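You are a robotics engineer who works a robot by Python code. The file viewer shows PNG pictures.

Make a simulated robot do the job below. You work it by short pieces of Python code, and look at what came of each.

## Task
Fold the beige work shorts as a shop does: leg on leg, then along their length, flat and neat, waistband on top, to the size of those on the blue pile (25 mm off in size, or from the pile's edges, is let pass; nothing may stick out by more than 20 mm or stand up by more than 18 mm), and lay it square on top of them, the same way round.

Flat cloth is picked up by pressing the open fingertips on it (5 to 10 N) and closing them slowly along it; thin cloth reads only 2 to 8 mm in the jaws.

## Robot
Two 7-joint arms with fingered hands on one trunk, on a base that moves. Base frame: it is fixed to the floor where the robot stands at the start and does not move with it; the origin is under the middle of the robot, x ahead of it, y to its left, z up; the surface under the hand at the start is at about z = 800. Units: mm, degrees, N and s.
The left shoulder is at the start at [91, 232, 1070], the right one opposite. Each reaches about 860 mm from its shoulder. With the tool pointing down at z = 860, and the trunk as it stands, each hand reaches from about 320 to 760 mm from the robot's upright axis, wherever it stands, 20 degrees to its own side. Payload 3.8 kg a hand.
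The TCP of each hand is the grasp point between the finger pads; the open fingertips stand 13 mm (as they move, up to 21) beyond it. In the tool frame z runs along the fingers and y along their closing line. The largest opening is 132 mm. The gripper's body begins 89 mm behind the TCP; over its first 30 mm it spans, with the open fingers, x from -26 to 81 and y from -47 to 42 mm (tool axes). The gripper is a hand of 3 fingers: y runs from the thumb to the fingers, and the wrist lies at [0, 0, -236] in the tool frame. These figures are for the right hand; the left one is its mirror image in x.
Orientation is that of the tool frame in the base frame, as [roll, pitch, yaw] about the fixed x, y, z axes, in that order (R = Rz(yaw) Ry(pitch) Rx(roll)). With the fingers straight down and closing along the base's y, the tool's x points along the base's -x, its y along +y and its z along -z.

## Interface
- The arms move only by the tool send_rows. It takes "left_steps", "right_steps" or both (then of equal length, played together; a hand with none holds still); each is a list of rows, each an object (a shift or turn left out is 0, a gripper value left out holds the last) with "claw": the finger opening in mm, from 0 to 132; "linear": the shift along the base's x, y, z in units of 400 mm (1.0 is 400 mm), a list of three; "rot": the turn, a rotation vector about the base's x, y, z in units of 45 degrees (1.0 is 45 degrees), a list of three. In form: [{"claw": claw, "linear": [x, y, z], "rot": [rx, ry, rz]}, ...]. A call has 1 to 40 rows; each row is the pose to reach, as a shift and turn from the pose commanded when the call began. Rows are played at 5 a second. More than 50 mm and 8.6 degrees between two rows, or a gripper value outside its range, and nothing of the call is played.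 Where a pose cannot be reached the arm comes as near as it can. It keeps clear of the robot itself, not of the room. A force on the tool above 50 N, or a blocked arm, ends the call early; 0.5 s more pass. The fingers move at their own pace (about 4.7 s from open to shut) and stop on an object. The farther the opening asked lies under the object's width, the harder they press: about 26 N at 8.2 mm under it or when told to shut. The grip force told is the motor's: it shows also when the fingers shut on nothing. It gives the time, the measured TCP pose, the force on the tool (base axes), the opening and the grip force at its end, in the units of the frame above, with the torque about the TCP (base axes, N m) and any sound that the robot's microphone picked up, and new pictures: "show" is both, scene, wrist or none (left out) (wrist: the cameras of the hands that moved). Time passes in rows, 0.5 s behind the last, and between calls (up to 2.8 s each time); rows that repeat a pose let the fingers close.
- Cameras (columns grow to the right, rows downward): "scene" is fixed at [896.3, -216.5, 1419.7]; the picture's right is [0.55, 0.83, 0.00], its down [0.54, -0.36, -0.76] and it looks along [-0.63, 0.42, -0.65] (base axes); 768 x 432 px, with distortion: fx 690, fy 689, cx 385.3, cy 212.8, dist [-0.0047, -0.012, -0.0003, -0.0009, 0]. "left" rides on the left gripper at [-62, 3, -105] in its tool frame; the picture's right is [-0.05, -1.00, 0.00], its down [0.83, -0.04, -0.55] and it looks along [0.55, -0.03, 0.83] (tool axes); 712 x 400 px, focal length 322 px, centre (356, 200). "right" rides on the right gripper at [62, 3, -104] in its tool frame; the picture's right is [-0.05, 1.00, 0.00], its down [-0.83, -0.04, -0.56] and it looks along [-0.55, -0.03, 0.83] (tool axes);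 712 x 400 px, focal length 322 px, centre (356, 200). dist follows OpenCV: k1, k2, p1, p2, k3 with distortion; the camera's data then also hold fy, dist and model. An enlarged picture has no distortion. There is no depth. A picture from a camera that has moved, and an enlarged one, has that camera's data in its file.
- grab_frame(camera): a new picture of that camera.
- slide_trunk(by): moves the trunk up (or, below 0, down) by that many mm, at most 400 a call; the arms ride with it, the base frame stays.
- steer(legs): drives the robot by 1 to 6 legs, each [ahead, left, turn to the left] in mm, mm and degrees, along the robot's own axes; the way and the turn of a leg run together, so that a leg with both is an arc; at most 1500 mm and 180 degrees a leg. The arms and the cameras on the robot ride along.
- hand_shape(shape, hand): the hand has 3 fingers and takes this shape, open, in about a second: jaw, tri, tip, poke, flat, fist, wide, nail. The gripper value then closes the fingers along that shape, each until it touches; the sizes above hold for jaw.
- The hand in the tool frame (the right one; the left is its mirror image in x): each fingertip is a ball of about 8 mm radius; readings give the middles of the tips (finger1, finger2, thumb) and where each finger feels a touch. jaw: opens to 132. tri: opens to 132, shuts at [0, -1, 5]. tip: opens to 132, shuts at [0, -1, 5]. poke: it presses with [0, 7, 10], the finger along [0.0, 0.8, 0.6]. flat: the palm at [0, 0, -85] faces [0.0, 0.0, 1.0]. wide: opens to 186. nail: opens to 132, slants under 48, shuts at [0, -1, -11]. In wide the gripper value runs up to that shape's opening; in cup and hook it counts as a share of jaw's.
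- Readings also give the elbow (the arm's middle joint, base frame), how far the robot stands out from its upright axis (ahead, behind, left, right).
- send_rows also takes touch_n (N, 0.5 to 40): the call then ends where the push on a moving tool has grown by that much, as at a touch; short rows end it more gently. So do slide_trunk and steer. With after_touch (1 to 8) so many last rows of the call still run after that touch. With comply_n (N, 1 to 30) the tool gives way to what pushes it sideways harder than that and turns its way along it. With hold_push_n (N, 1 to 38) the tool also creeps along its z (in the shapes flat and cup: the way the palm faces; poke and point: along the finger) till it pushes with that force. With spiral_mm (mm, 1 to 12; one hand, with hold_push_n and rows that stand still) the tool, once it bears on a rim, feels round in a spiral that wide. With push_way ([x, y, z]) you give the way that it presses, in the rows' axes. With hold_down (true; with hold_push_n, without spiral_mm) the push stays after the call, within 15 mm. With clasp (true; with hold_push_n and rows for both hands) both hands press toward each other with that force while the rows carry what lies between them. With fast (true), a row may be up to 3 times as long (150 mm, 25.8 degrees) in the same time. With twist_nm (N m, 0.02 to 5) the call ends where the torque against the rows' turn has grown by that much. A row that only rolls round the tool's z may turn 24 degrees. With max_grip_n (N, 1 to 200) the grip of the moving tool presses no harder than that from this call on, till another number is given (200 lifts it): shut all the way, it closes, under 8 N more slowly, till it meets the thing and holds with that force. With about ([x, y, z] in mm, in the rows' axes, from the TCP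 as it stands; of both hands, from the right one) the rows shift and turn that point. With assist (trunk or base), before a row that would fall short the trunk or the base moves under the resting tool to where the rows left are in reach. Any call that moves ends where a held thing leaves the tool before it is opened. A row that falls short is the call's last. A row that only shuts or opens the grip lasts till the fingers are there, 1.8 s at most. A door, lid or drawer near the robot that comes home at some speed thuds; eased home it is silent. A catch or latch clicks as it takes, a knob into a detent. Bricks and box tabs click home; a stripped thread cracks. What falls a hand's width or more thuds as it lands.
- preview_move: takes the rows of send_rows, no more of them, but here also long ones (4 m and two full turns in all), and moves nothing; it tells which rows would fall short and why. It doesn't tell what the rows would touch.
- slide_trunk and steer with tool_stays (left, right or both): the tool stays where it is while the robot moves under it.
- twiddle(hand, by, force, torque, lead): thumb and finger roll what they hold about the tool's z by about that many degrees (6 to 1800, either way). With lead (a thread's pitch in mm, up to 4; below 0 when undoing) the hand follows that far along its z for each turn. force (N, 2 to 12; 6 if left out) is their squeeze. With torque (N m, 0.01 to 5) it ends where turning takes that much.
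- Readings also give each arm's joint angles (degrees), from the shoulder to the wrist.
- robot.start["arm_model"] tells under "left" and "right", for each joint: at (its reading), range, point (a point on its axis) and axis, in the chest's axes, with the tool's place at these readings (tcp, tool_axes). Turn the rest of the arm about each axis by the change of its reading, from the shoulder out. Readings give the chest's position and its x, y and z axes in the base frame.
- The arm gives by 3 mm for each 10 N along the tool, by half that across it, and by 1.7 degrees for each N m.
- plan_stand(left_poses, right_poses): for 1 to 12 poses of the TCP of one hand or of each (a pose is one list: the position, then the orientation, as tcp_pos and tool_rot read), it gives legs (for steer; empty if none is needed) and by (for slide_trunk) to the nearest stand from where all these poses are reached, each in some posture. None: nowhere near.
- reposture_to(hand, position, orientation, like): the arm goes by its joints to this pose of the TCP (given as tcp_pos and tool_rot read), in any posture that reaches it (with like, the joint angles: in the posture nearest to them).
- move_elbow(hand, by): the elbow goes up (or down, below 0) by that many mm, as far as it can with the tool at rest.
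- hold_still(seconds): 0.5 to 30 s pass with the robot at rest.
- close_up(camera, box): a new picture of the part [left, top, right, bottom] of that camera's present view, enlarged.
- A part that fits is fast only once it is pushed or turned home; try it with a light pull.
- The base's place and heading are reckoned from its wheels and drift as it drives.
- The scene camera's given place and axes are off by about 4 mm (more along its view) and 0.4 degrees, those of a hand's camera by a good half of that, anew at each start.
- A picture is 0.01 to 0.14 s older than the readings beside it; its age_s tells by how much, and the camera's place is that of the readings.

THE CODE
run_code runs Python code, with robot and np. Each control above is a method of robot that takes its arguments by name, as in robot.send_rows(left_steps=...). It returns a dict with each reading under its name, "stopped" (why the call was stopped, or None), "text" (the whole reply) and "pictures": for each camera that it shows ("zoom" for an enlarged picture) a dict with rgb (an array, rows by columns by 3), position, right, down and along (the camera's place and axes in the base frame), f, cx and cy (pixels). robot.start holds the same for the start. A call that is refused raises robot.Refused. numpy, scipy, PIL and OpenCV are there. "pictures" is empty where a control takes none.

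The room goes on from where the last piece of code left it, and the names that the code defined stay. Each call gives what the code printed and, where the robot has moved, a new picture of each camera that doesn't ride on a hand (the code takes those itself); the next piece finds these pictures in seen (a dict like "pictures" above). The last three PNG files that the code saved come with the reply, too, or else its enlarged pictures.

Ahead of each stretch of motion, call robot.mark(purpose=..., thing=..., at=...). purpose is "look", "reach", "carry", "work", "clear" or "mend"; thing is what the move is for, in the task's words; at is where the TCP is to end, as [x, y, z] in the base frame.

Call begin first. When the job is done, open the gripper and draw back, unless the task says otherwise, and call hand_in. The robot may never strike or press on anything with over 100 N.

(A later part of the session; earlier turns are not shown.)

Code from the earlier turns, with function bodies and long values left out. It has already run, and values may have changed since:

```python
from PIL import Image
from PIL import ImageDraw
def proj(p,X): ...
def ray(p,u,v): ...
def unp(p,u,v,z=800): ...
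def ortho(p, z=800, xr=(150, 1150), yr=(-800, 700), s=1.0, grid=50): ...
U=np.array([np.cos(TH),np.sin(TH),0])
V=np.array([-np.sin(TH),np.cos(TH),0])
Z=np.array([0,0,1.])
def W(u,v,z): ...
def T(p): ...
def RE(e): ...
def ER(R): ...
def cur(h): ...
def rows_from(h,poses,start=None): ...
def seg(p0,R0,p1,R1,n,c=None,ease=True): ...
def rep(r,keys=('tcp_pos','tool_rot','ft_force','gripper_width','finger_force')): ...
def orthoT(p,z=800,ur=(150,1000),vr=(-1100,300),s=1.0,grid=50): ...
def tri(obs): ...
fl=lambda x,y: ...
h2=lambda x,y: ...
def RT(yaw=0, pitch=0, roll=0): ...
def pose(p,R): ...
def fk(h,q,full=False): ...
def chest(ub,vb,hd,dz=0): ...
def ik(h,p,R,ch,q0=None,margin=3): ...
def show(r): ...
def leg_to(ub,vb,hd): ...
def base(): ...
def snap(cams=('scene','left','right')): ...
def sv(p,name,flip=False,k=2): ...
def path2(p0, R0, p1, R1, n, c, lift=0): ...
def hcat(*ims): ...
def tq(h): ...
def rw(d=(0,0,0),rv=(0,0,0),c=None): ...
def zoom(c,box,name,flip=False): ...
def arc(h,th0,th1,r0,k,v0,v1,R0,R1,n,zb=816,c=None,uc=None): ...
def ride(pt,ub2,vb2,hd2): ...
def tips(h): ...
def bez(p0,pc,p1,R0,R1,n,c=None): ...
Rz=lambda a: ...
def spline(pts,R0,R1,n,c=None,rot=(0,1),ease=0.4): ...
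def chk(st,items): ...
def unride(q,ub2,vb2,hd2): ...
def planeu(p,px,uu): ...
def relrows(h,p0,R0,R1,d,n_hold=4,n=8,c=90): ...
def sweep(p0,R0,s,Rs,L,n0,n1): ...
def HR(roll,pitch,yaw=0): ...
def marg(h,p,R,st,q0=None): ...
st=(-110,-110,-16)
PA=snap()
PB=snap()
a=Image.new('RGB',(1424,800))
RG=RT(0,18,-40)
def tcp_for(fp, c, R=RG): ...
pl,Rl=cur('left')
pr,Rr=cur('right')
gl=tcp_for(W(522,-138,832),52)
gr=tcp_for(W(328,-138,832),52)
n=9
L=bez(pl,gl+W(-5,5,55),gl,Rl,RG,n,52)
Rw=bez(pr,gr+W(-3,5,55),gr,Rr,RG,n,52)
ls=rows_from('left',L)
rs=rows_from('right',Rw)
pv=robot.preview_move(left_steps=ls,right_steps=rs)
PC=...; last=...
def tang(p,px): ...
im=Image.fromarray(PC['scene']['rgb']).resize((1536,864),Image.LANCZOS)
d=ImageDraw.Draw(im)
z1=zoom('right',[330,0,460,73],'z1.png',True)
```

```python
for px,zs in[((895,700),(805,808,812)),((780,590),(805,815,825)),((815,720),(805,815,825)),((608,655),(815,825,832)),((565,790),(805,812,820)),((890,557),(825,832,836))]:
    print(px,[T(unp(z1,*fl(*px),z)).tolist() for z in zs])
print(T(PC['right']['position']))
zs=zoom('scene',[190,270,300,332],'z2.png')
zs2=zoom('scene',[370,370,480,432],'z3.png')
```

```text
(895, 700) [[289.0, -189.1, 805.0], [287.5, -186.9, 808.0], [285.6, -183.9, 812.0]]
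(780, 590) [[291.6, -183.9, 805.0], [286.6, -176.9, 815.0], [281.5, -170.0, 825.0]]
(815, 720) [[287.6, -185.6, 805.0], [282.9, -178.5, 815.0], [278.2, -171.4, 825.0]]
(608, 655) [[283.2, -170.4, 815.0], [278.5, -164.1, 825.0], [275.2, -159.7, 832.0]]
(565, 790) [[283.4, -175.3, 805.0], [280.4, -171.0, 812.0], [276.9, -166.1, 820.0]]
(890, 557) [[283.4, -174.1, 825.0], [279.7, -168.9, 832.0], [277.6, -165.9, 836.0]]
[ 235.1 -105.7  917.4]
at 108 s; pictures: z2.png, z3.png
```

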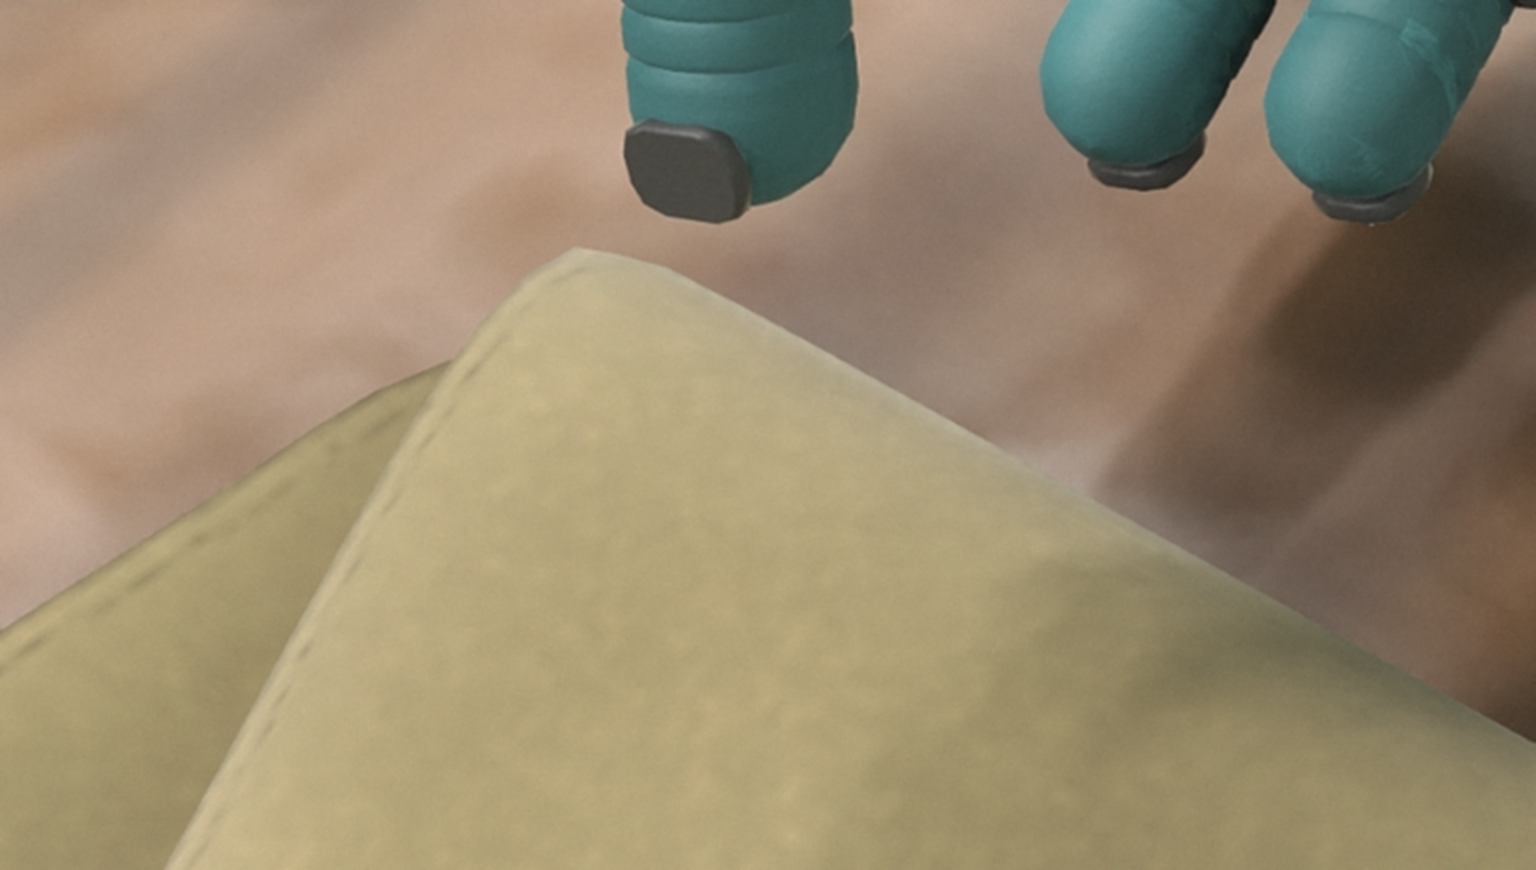

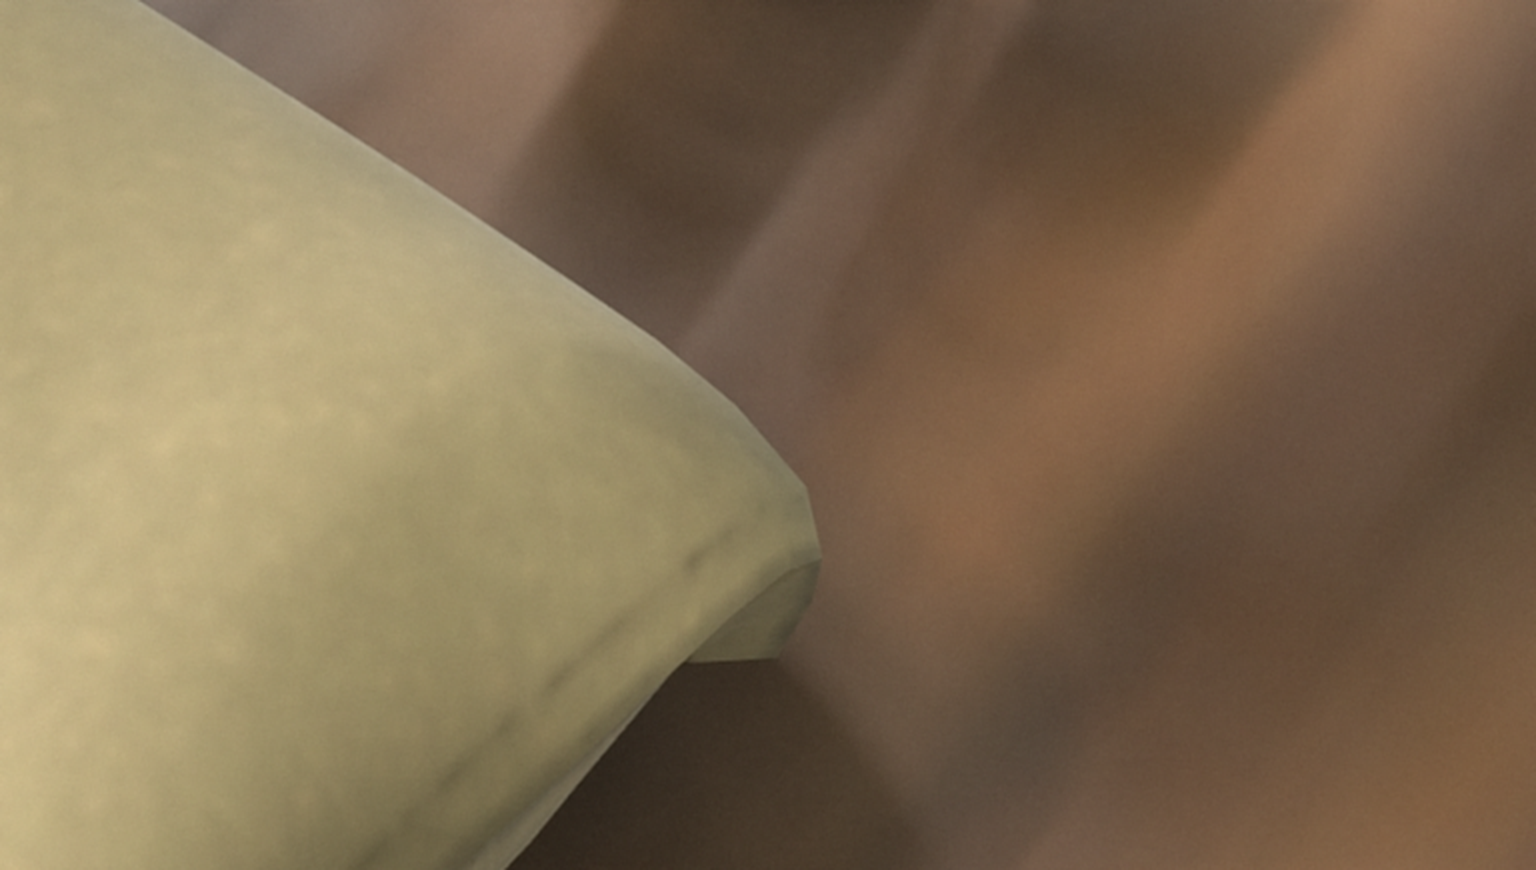

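```python
pl,Rl=cur('left'); pr,Rr=cur('right')
gl=tcp_for(W(518,-155,810),52); gr=tcp_for(W(326,-151,810),52)
n=6
L=seg(pl,Rl,gl,RG,n,None,ease=False); Rw=seg(pr,Rr,gr,RG,n,None,ease=False)
robot.mark(purpose="reach",thing="fold edge of the beige work shorts",at=gl.round().tolist())
last=robot.send_rows(left_steps=rows_from('left',L),right_steps=rows_from('right',Rw),touch_n=2.0); rep(last)
print([T(t) for t in tips('left')],[T(t) for t in tips('right')])
print([k for k in last if 'touch' in k],[last[k] for k in last if 'touch' in k])
PD=snap(); sv(PD['left'],'l.png',False); sv(PD['right'],'r.png',True)
```

```text
t 109.5 stopped stopped in row 6 (right hand): the force on the tool changed by as much as was asked; the commanded pose now lies on the row's line, as far along as the tool got
left uvz [ 516.6 -176.9  838.6] tcp_pos=[545.6, 22.9, 838.6] tool_rot=[-138.6, 13.7, -146.7] ft_force=[0.0, 0.0, 1.0] gripper_width=51.4 finger_force=0.1
right uvz [ 323.9 -172.7  838.5] tcp_pos=[364.5, -43.2, 838.5] tool_rot=[-138.6, 13.6, -146.6] ft_force=[-0.1, 0.5, 1.5] gripper_width=51.1 finger_force=0.1
[array([ 529.8, -151.3,  815.9]), array([ 506.7, -157. ,  810. ]), array([ 517.8, -206.6,  857.9])] [array([ 314. , -153.2,  810.6]), array([ 336. , -147.3,  816. ]), array([ 325.6, -201.8,  857.8])]
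['left_touch', 'right_touch'] [[None, [15.9, 40.1, 9.4], None], [[16.0, 39.6, 8.7], None, None]]
at 109 s; pictures: scene, l.png, r.png
```

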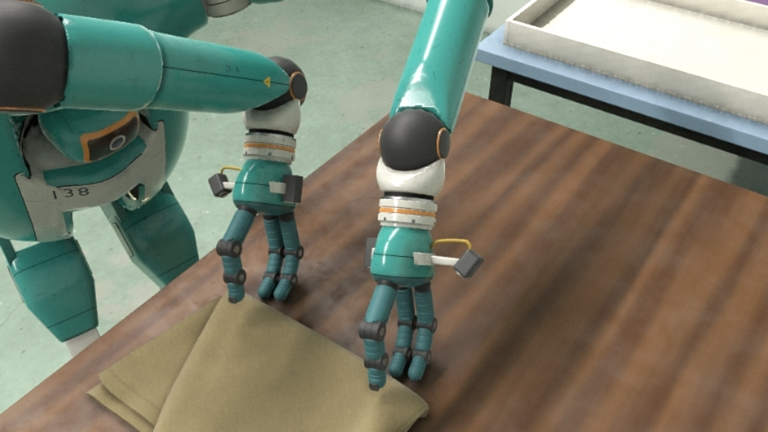

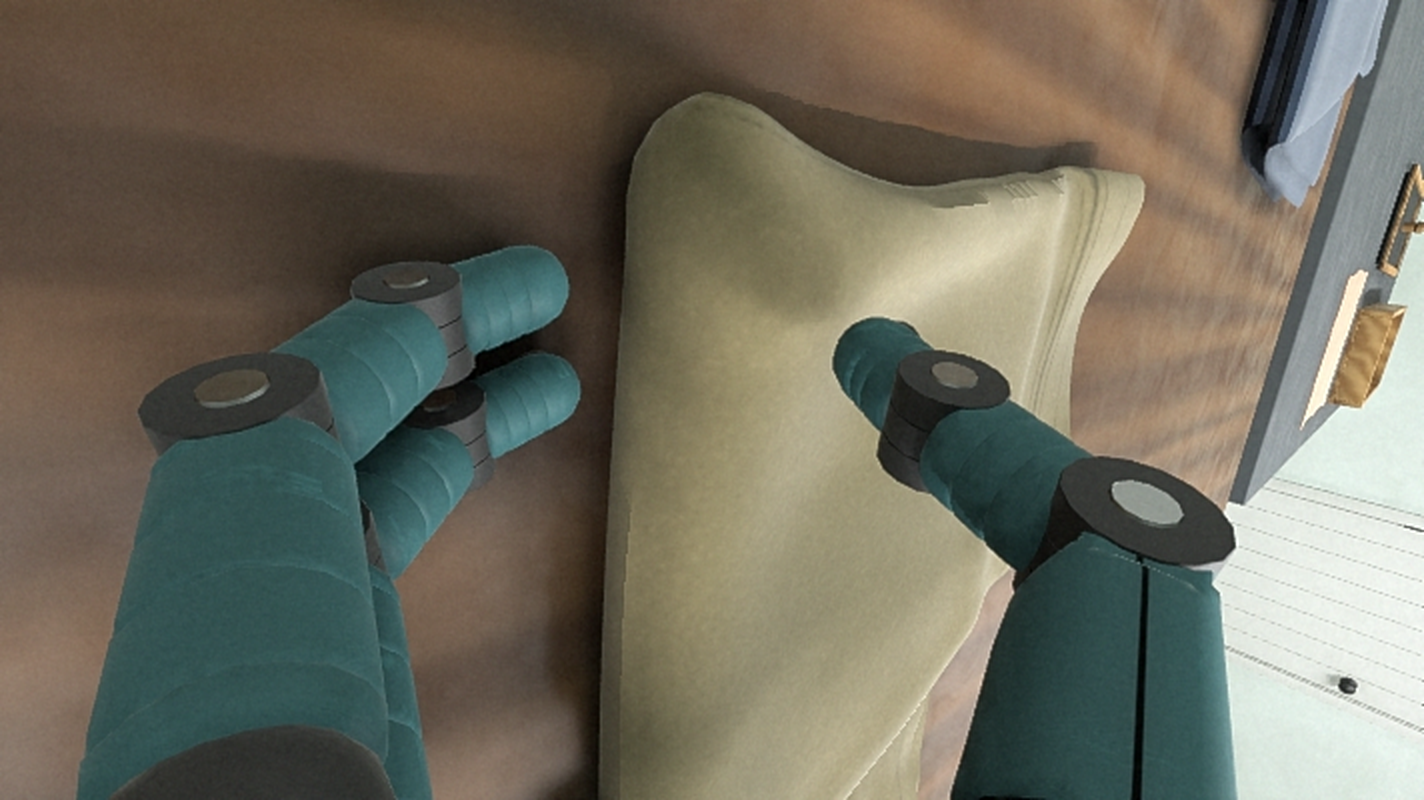

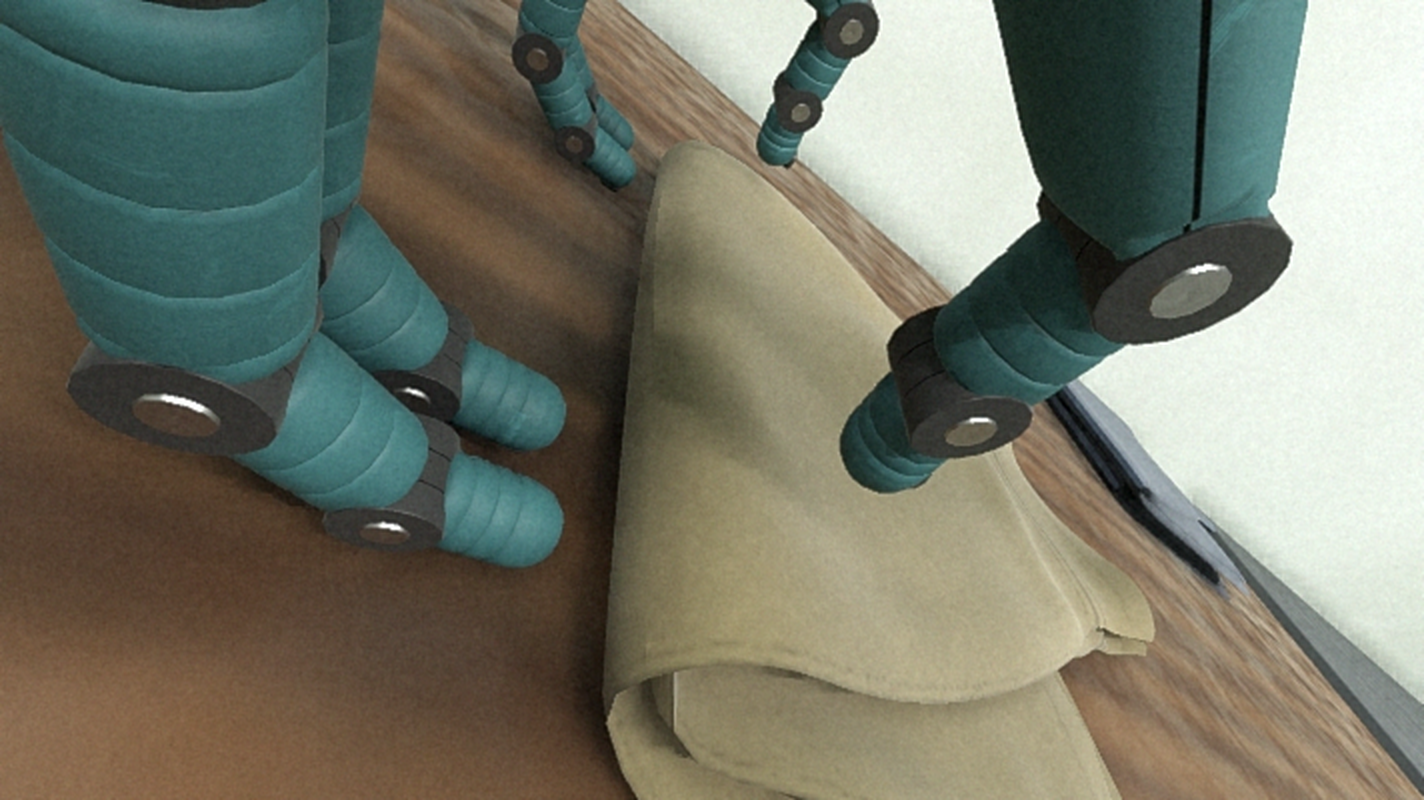

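```python
def scoop(h,dv):
    p,R=cur(h); t=tips(h); f0=T((t[0]+t[1])/2)
    f0=T(p+R.apply([0,52/2+8,5]))
    cs=[47,42,37,32,27,22,17,12,7,0,0,0]; out=[]
    for c in cs:
        ce=max(c,8)
        v=np.interp(ce,[8,30,52],[-180+dv,-170.5+dv,f0[1]]); z=f0[2]+np.interp(ce,[8,30,47,52],[3.0,1.2,0.8,0])
        out.append((tcp_for(W(f0[0],v,z),ce,R),R,c))
    return out
L=scoop('left',-4); Rw=scoop('right',0)
print([T(p).tolist() for p,R,c in Rw])
robot.mark(purpose="reach",thing="fold edge of the beige work shorts",at=L[-1][0].round().tolist())
last=robot.send_rows(left_steps=rows_from('left',L),right_steps=rows_from('right',Rw),max_grip_n=16); rep(last)
print([T(t) for t in tips('left')],[T(t) for t in tips('right')]); print(last['left_touch'],last['right_touch'])
PE=snap(); sv(PE['left'],'l.png',False); sv(PE['right'],'r.png',True)
```

```text
[[323.9, -175.5, 837.7], [323.9, -178.3, 836.2], [323.9, -181.1, 834.7], [323.9, -183.9, 833.2], [323.9, -185.2, 831.9], [323.8, -185.5, 830.7], [323.8, -185.7, 829.5], [323.8, -185.9, 828.3], [323.8, -186.1, 827.4], [323.8, -186.1, 827.4], [323.8, -186.1, 827.4], [323.8, -186.1, 827.4]]
t 112.5 stopped None
left uvz [ 517.  -189.5  827.3] tcp_pos=[550.5, 11.2, 827.3] tool_rot=[-138.6, 13.6, -146.7] ft_force=[-0.8, 0.2, 0.7] gripper_width=11.3 finger_force=15.9
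right uvz [ 324.9 -185.6  827.4] tcp_pos=[370.1, -54.9, 827.4] tool_rot=[-138.5, 13.6, -146.6] ft_force=[0.2, 1.2, 0.2] gripper_width=9.6 finger_force=16.0
[array([ 529.6, -180.3,  819.6]), array([ 507.2, -185.2,  814.3]), array([ 517.7, -197.7,  831.7])] [array([ 315.2, -181.9,  814.8]), array([ 337.5, -176.1,  820.1]), array([ 325.4, -193.5,  831.2])]
Traceback (most recent call last):
  File "code75", line 14, in <module>
    print([T(t) for t in tips('left')],[T(t) for t in tips('right')]); print(last['left_touch'],last['right_touch'])
                                                                             ~~~~^^^^^^^^^^^^^^
KeyError: 'left_touch'
at 112 s; pictures: scene
```

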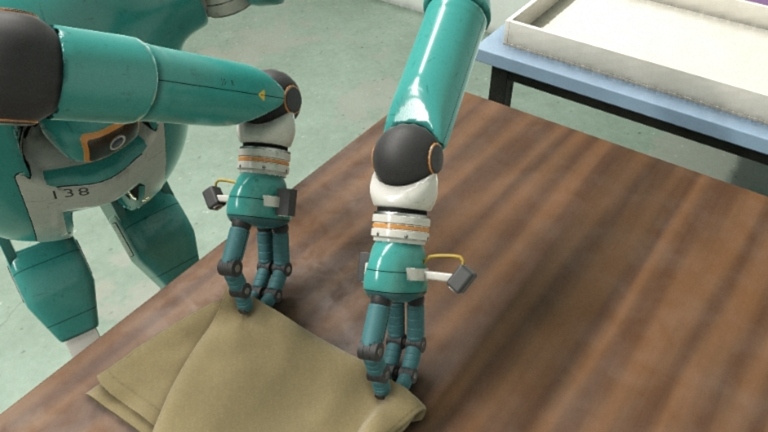

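```python
PE=snap(); sv(PE['left'],'l.png',False); sv(PE['right'],'r.png',True)
zs=zoom('scene',[170,260,480,432],'z2.png')
```

```text
at 112 s; pictures: l.png, r.png, z2.png
```

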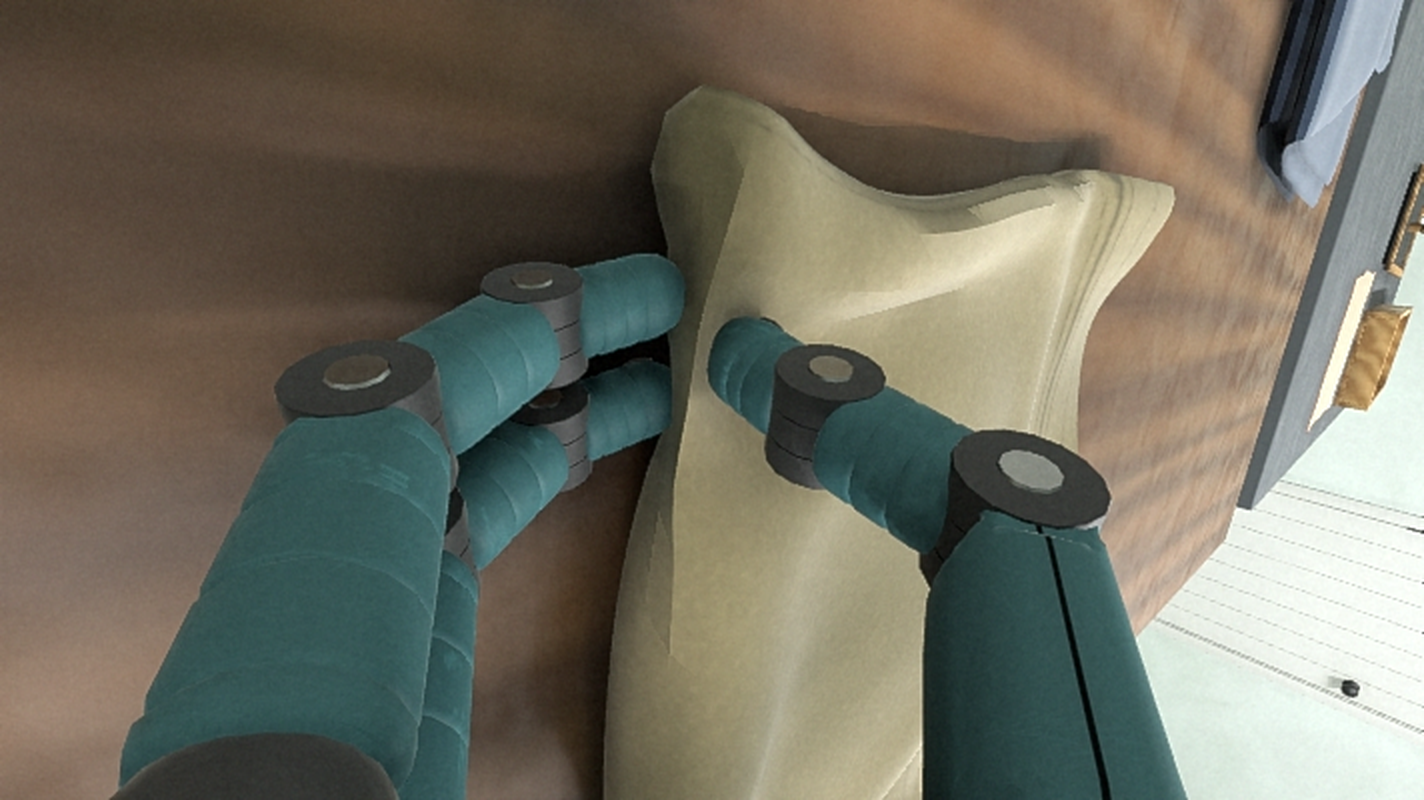

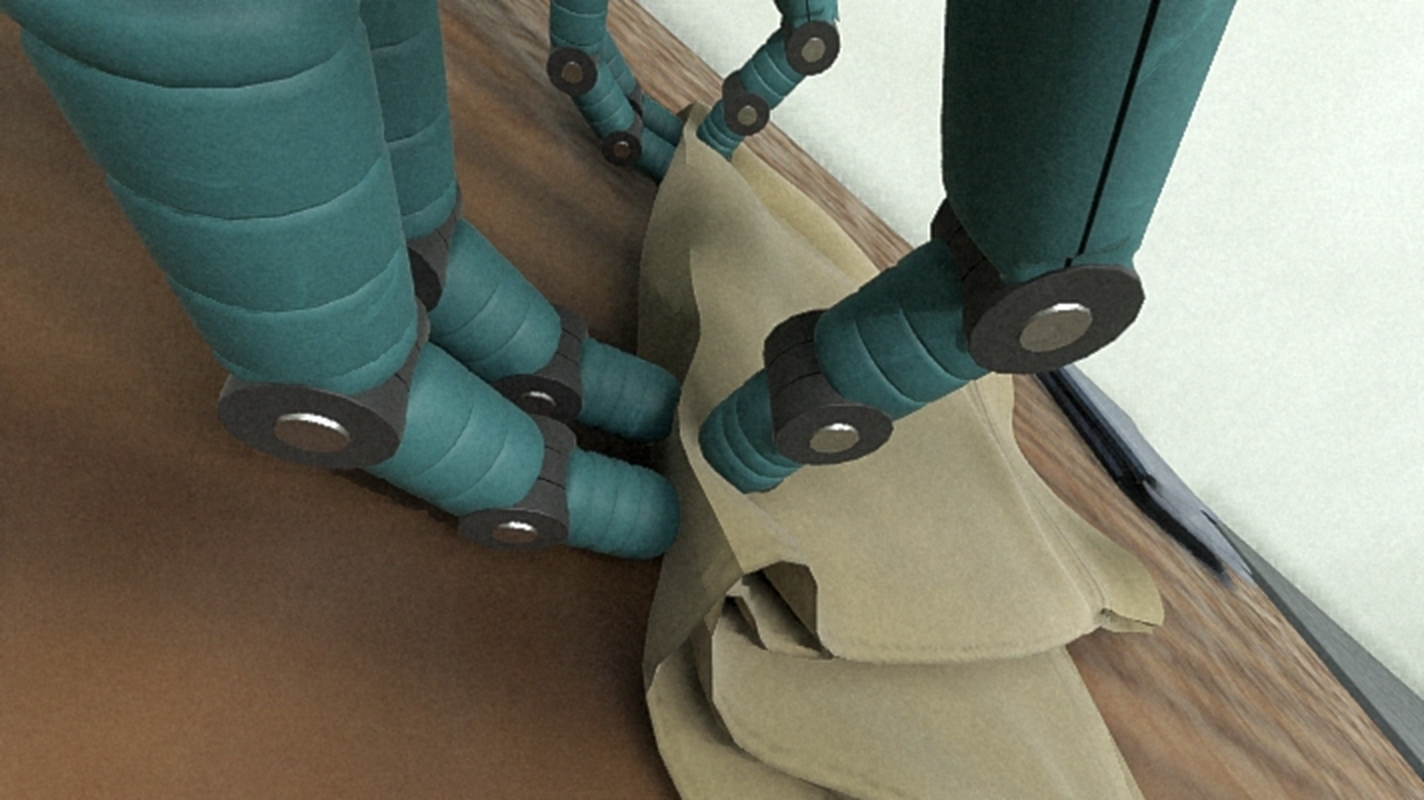

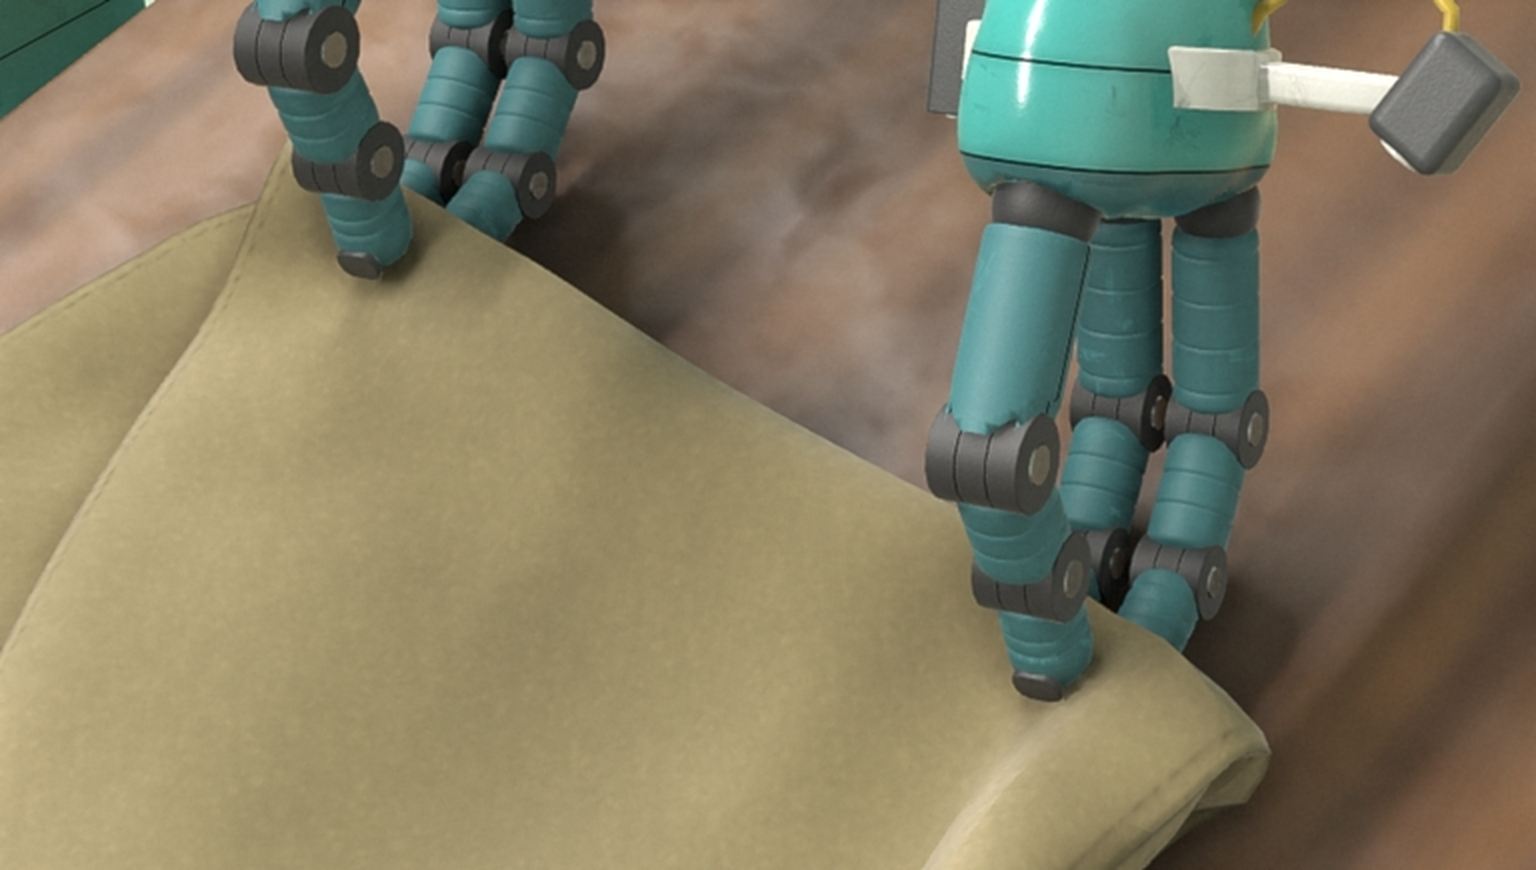

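```python
pl,Rl=cur('left'); pr,Rr=cur('right'); GL0,GR0=pl.copy(),pr.copy()
ds=[(0,0,6),(0,-1,18),(0,-4,36),(0,-9,58),(0,-16,82),(0,-24,104),(0,-31,120)]
ls=[rw(d) for d in ds]
robot.mark(purpose="carry",thing="folded beige work shorts",at=W(839,-695,852).round().tolist())
last=robot.send_rows(left_steps=ls,right_steps=ls); rep(last)
PF=snap(); sv(PF['left'],'l.png',False); sv(PF['right'],'r.png',True); sv(PF['scene'],'s.png')
```

```text
t 114.4 stopped None
left uvz [ 516.8 -220.6  946.8] tcp_pos=[561.6, -17.8, 946.8] tool_rot=[-138.7, 13.7, -146.7] ft_force=[-0.7, -0.5, -1.1] gripper_width=10.8 finger_force=16.3
right uvz [ 324.9 -217.6  947.1] tcp_pos=[381.7, -84.7, 947.1] tool_rot=[-138.7, 13.6, -146.6] ft_force=[0.6, 0.3, -1.3] gripper_width=6.7 finger_force=16.0
at 115 s; pictures: scene, l.png, r.png, s.png
```

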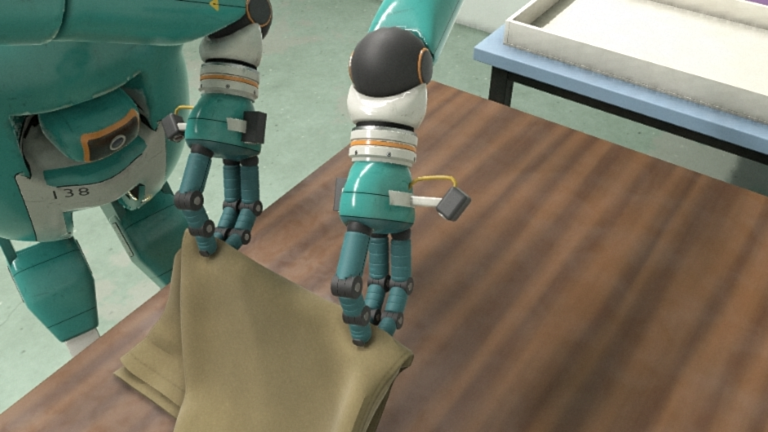

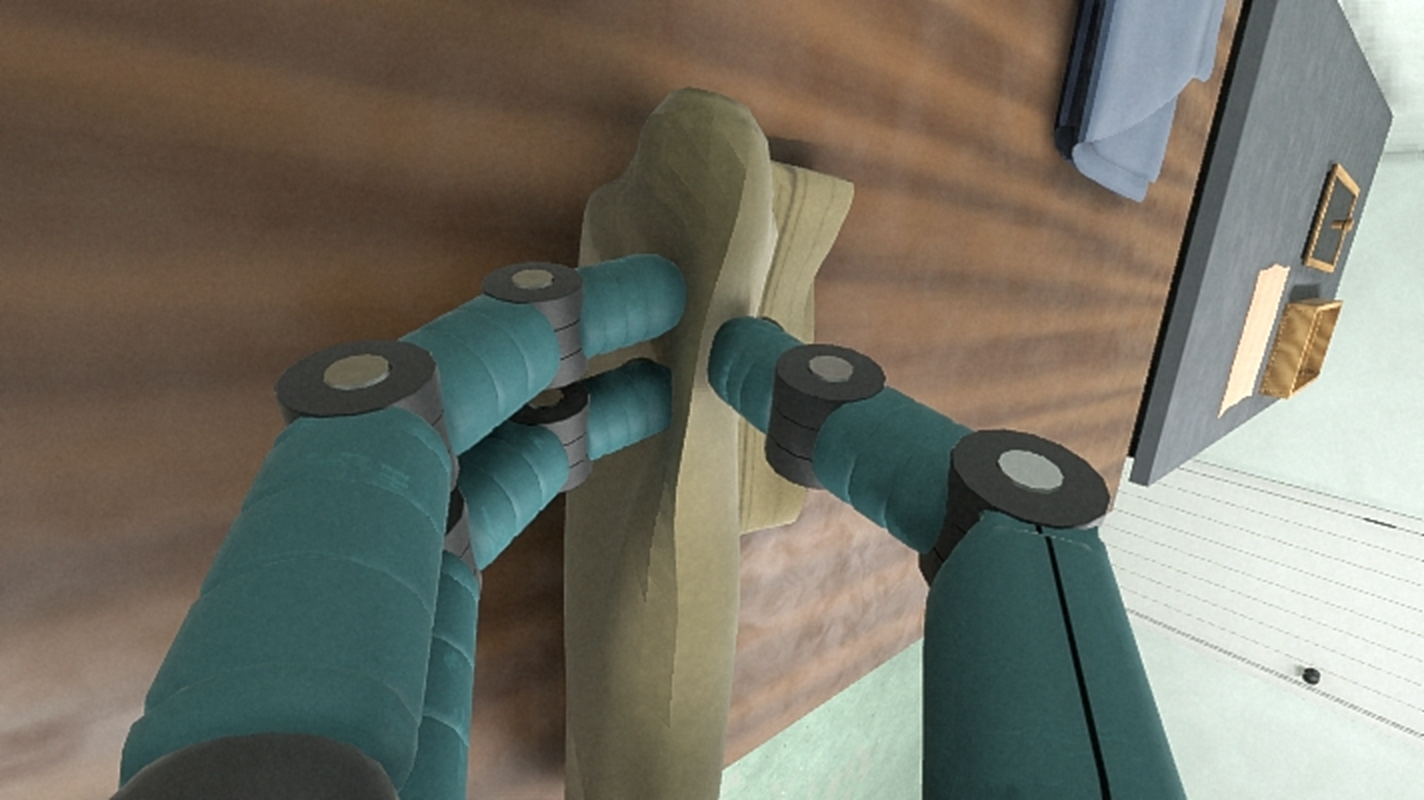

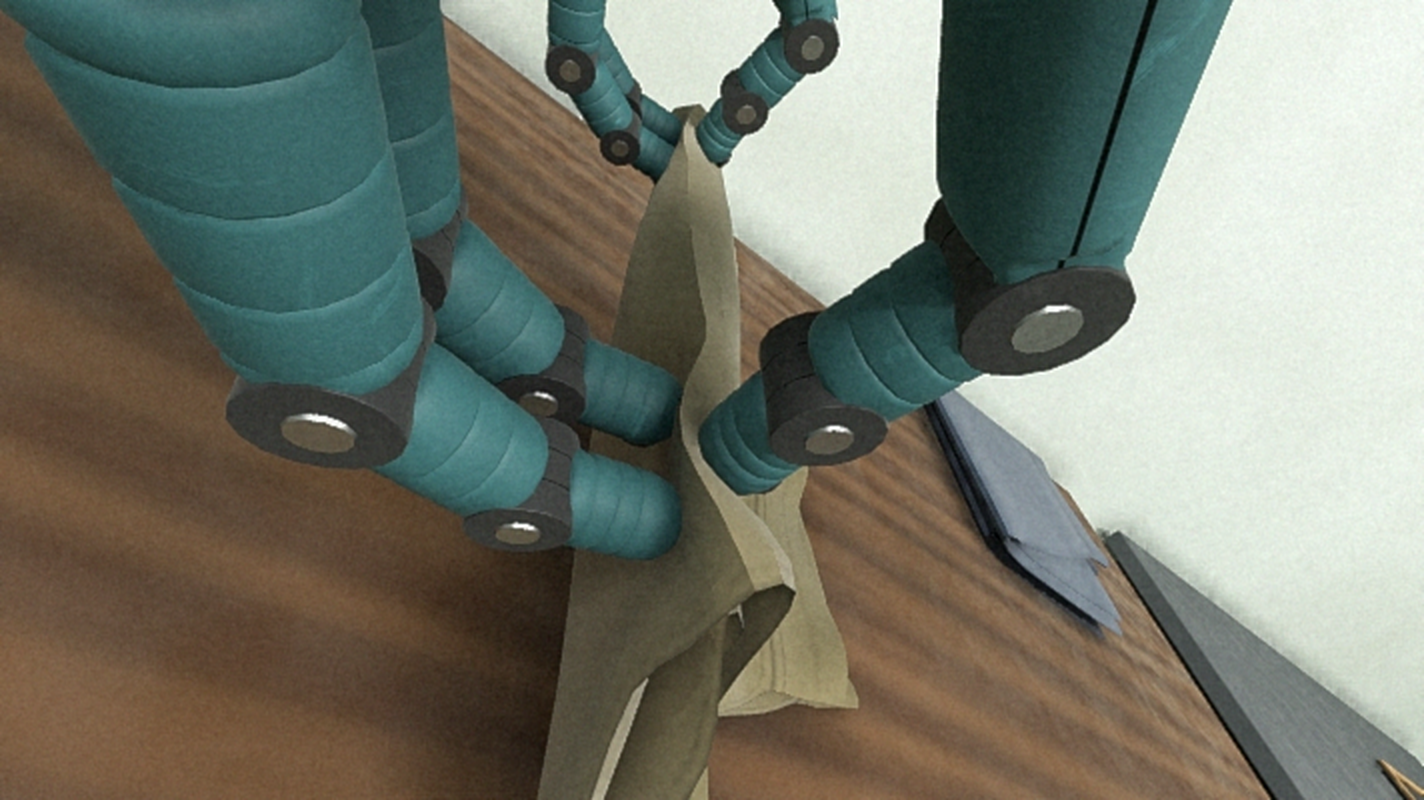

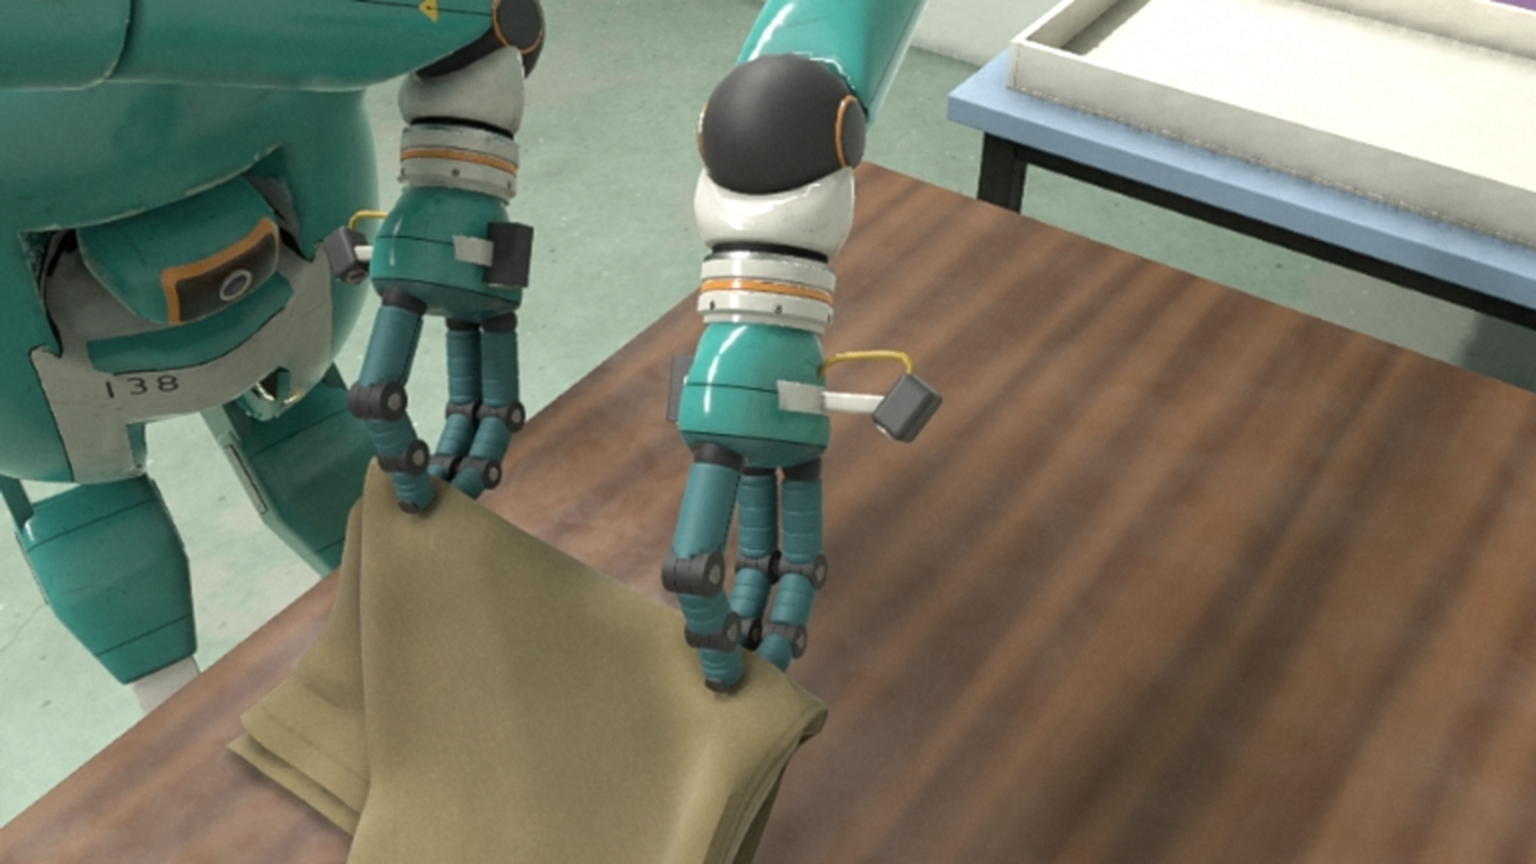

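```python
z1=zoom('right',[240,0,470,130],'z1.png',True)
zs=zoom('scene',[90,210,290,432],'z2.png')
print(last['right_fingertips'],last['left_fingertips'])
```

```text
[[12.9, 10.9, 5.6], [-12.2, 10.0, 4.1], [0.2, -8.5, 2.3]] [[-12.1, 12.0, 3.9], [12.5, 12.2, 4.7], [-0.1, -9.1, 2.0]]
at 115 s; pictures: z1.png, z2.png
```

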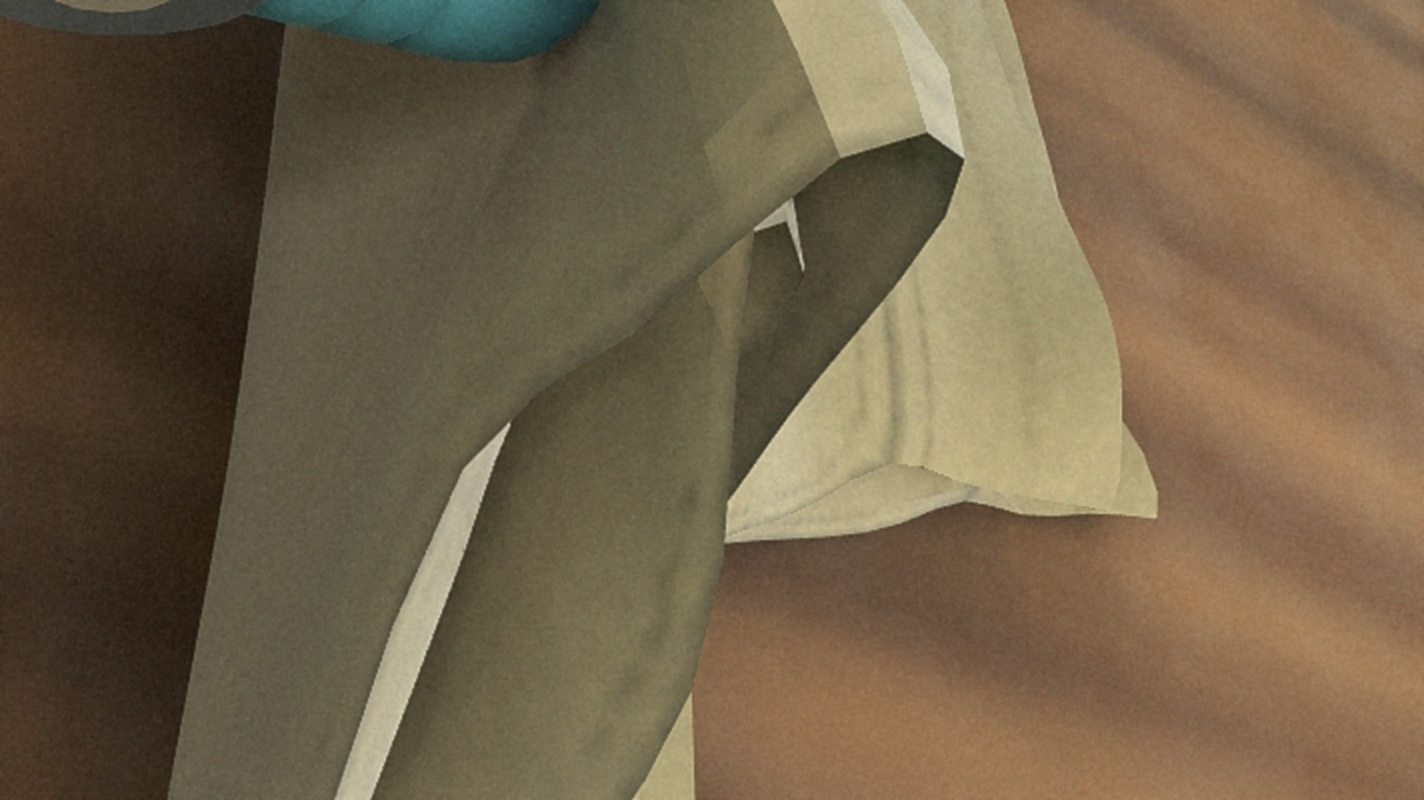

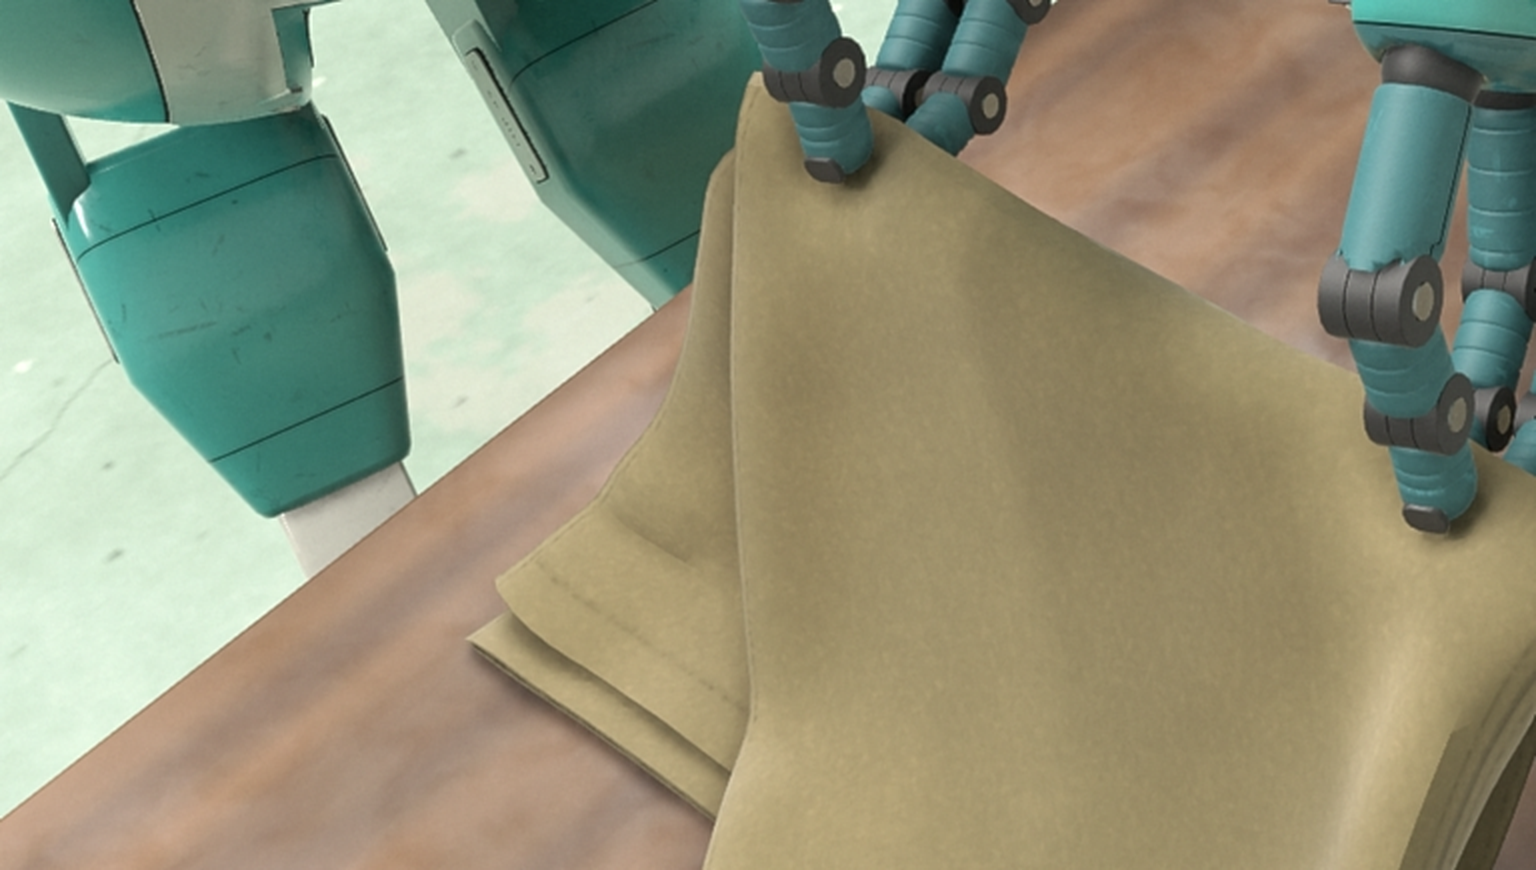

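```python
SP=(88,-715,-20)
dLR=np.array([192.1,-3.9,0])
startL=np.array([839,-945,1108.]); startR=startL-dLR
for (v,z,ro) in[(-945,1108,-40),(-900,1050,-40),(-800,940,-40),(-700,860,-40),(-690,852,-40),(-690,852,-50)]:
    s=''
    for h,p in(('left',(839,v,z)),('right',(647,v+4,z))):
        q,e,ea=marg(h,W(*p),RT(0,18,ro),SP); s+=f' |{h[0]} '+str(np.round(q).astype(int).tolist())+f' e{e:.0f}'
    print(v,z,s)
(ub,vb),hd=base()
gl=unride(startL,*SP); gr=unride(startR,*SP); RC=Rz(hd-SP[2])*RG
print(T(gl),T(gr))
pl,Rl=cur('left'); pr,Rr=cur('right')
def liftp(p,g,R0):
    d=T(g)-T(p)
    pts=[p,p+W(3,0.3*d[1],70),p+W(0.22*d[0],0.65*d[1],132),p+W(0.65*d[0],0.9*d[1],157),g]
    return spline(pts,R0,RC,12,None,rot=(0.4,1))
L=liftp(pl,gl,Rl); Rw=liftp(pr,gr,Rr)
print([T(p).round().tolist() for p,R,c in L]); print([round(np.linalg.norm(a[0]-b[0]),1) for a,b in zip(L,Rw)])
ls=rows_from('left',L); rs=rows_from('right',Rw)
pv=robot.preview_move(left_steps=ls,right_steps=rs); print(pv['text']); print(leg_to(*SP))
```

```text
-945 1108  |l [138, 35, -86, 26, -59, 66, -42] e0 |r [159, 27, -104, 67, 95, -100, -55] e0
-900 1050  |l [133, 51, -88, 53, -63, 56, -34] e0 |r [156, 21, -105, 68, 95, -98, -47] e0
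-800 940  |l [122, 68, -91, 75, -63, 43, -37] e0 |r [148, 2, -106, 57, 95, -96, -38] e0
-700 860  |l [110, 79, -91, 80, -56, 36, -53] e0 |r [134, -21, -90, 27, 70, -100, -44] e7
-690 852  |l [109, 80, -91, 80, -55, 35, -55] e0 |r [133, -21, -90, 28, 70, -99, -43] e11
-690 852  |l [97, 81, -79, 80, -43, 33, -67] e0 |r [131, -21, -90, 33, 62, -103, -43] e22
[ 658.2 -284.8 1108. ] [ 466.4 -295.4 1108. ]
[[516.0, -224.0, 962.0], [517.0, -229.0, 980.0], [518.0, -235.0, 1001.0], [521.0, -242.0, 1025.0], [528.0, -251.0, 1049.0], [541.0, -259.0, 1071.0], [560.0, -267.0, 1088.0], [583.0, -273.0, 1098.0], [606.0, -278.0, 1103.0], [627.0, -281.0, 1106.0], [644.0, -283.0, 1107.0], [658.0, -285.0, 1108.0]]
[np.float64(191.9), np.float64(191.9), np.float64(191.9), np.float64(192.0), np.float64(192.1), np.float64(192.3), np.float64(192.5), np.float64(192.6), np.float64(192.6), np.float64(192.4), np.float64(192.3), np.float64(192.1)]
every row is in reach
left fingertips at the last pose, as now bent (base frame): [[725.0, -13.0, 1100.0], [707.0, -27.0, 1094.0], [721.0, -33.0, 1113.0]]
right fingertips at the last pose, as now bent (base frame): [[532.0, -107.0, 1094.0], [551.0, -94.0, 1101.0], [546.0, -112.0, 1112.0]]
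[371.43808198834967, -514.1924007521044, -4.299999999999999]
at 115 s; pictures: scene
```

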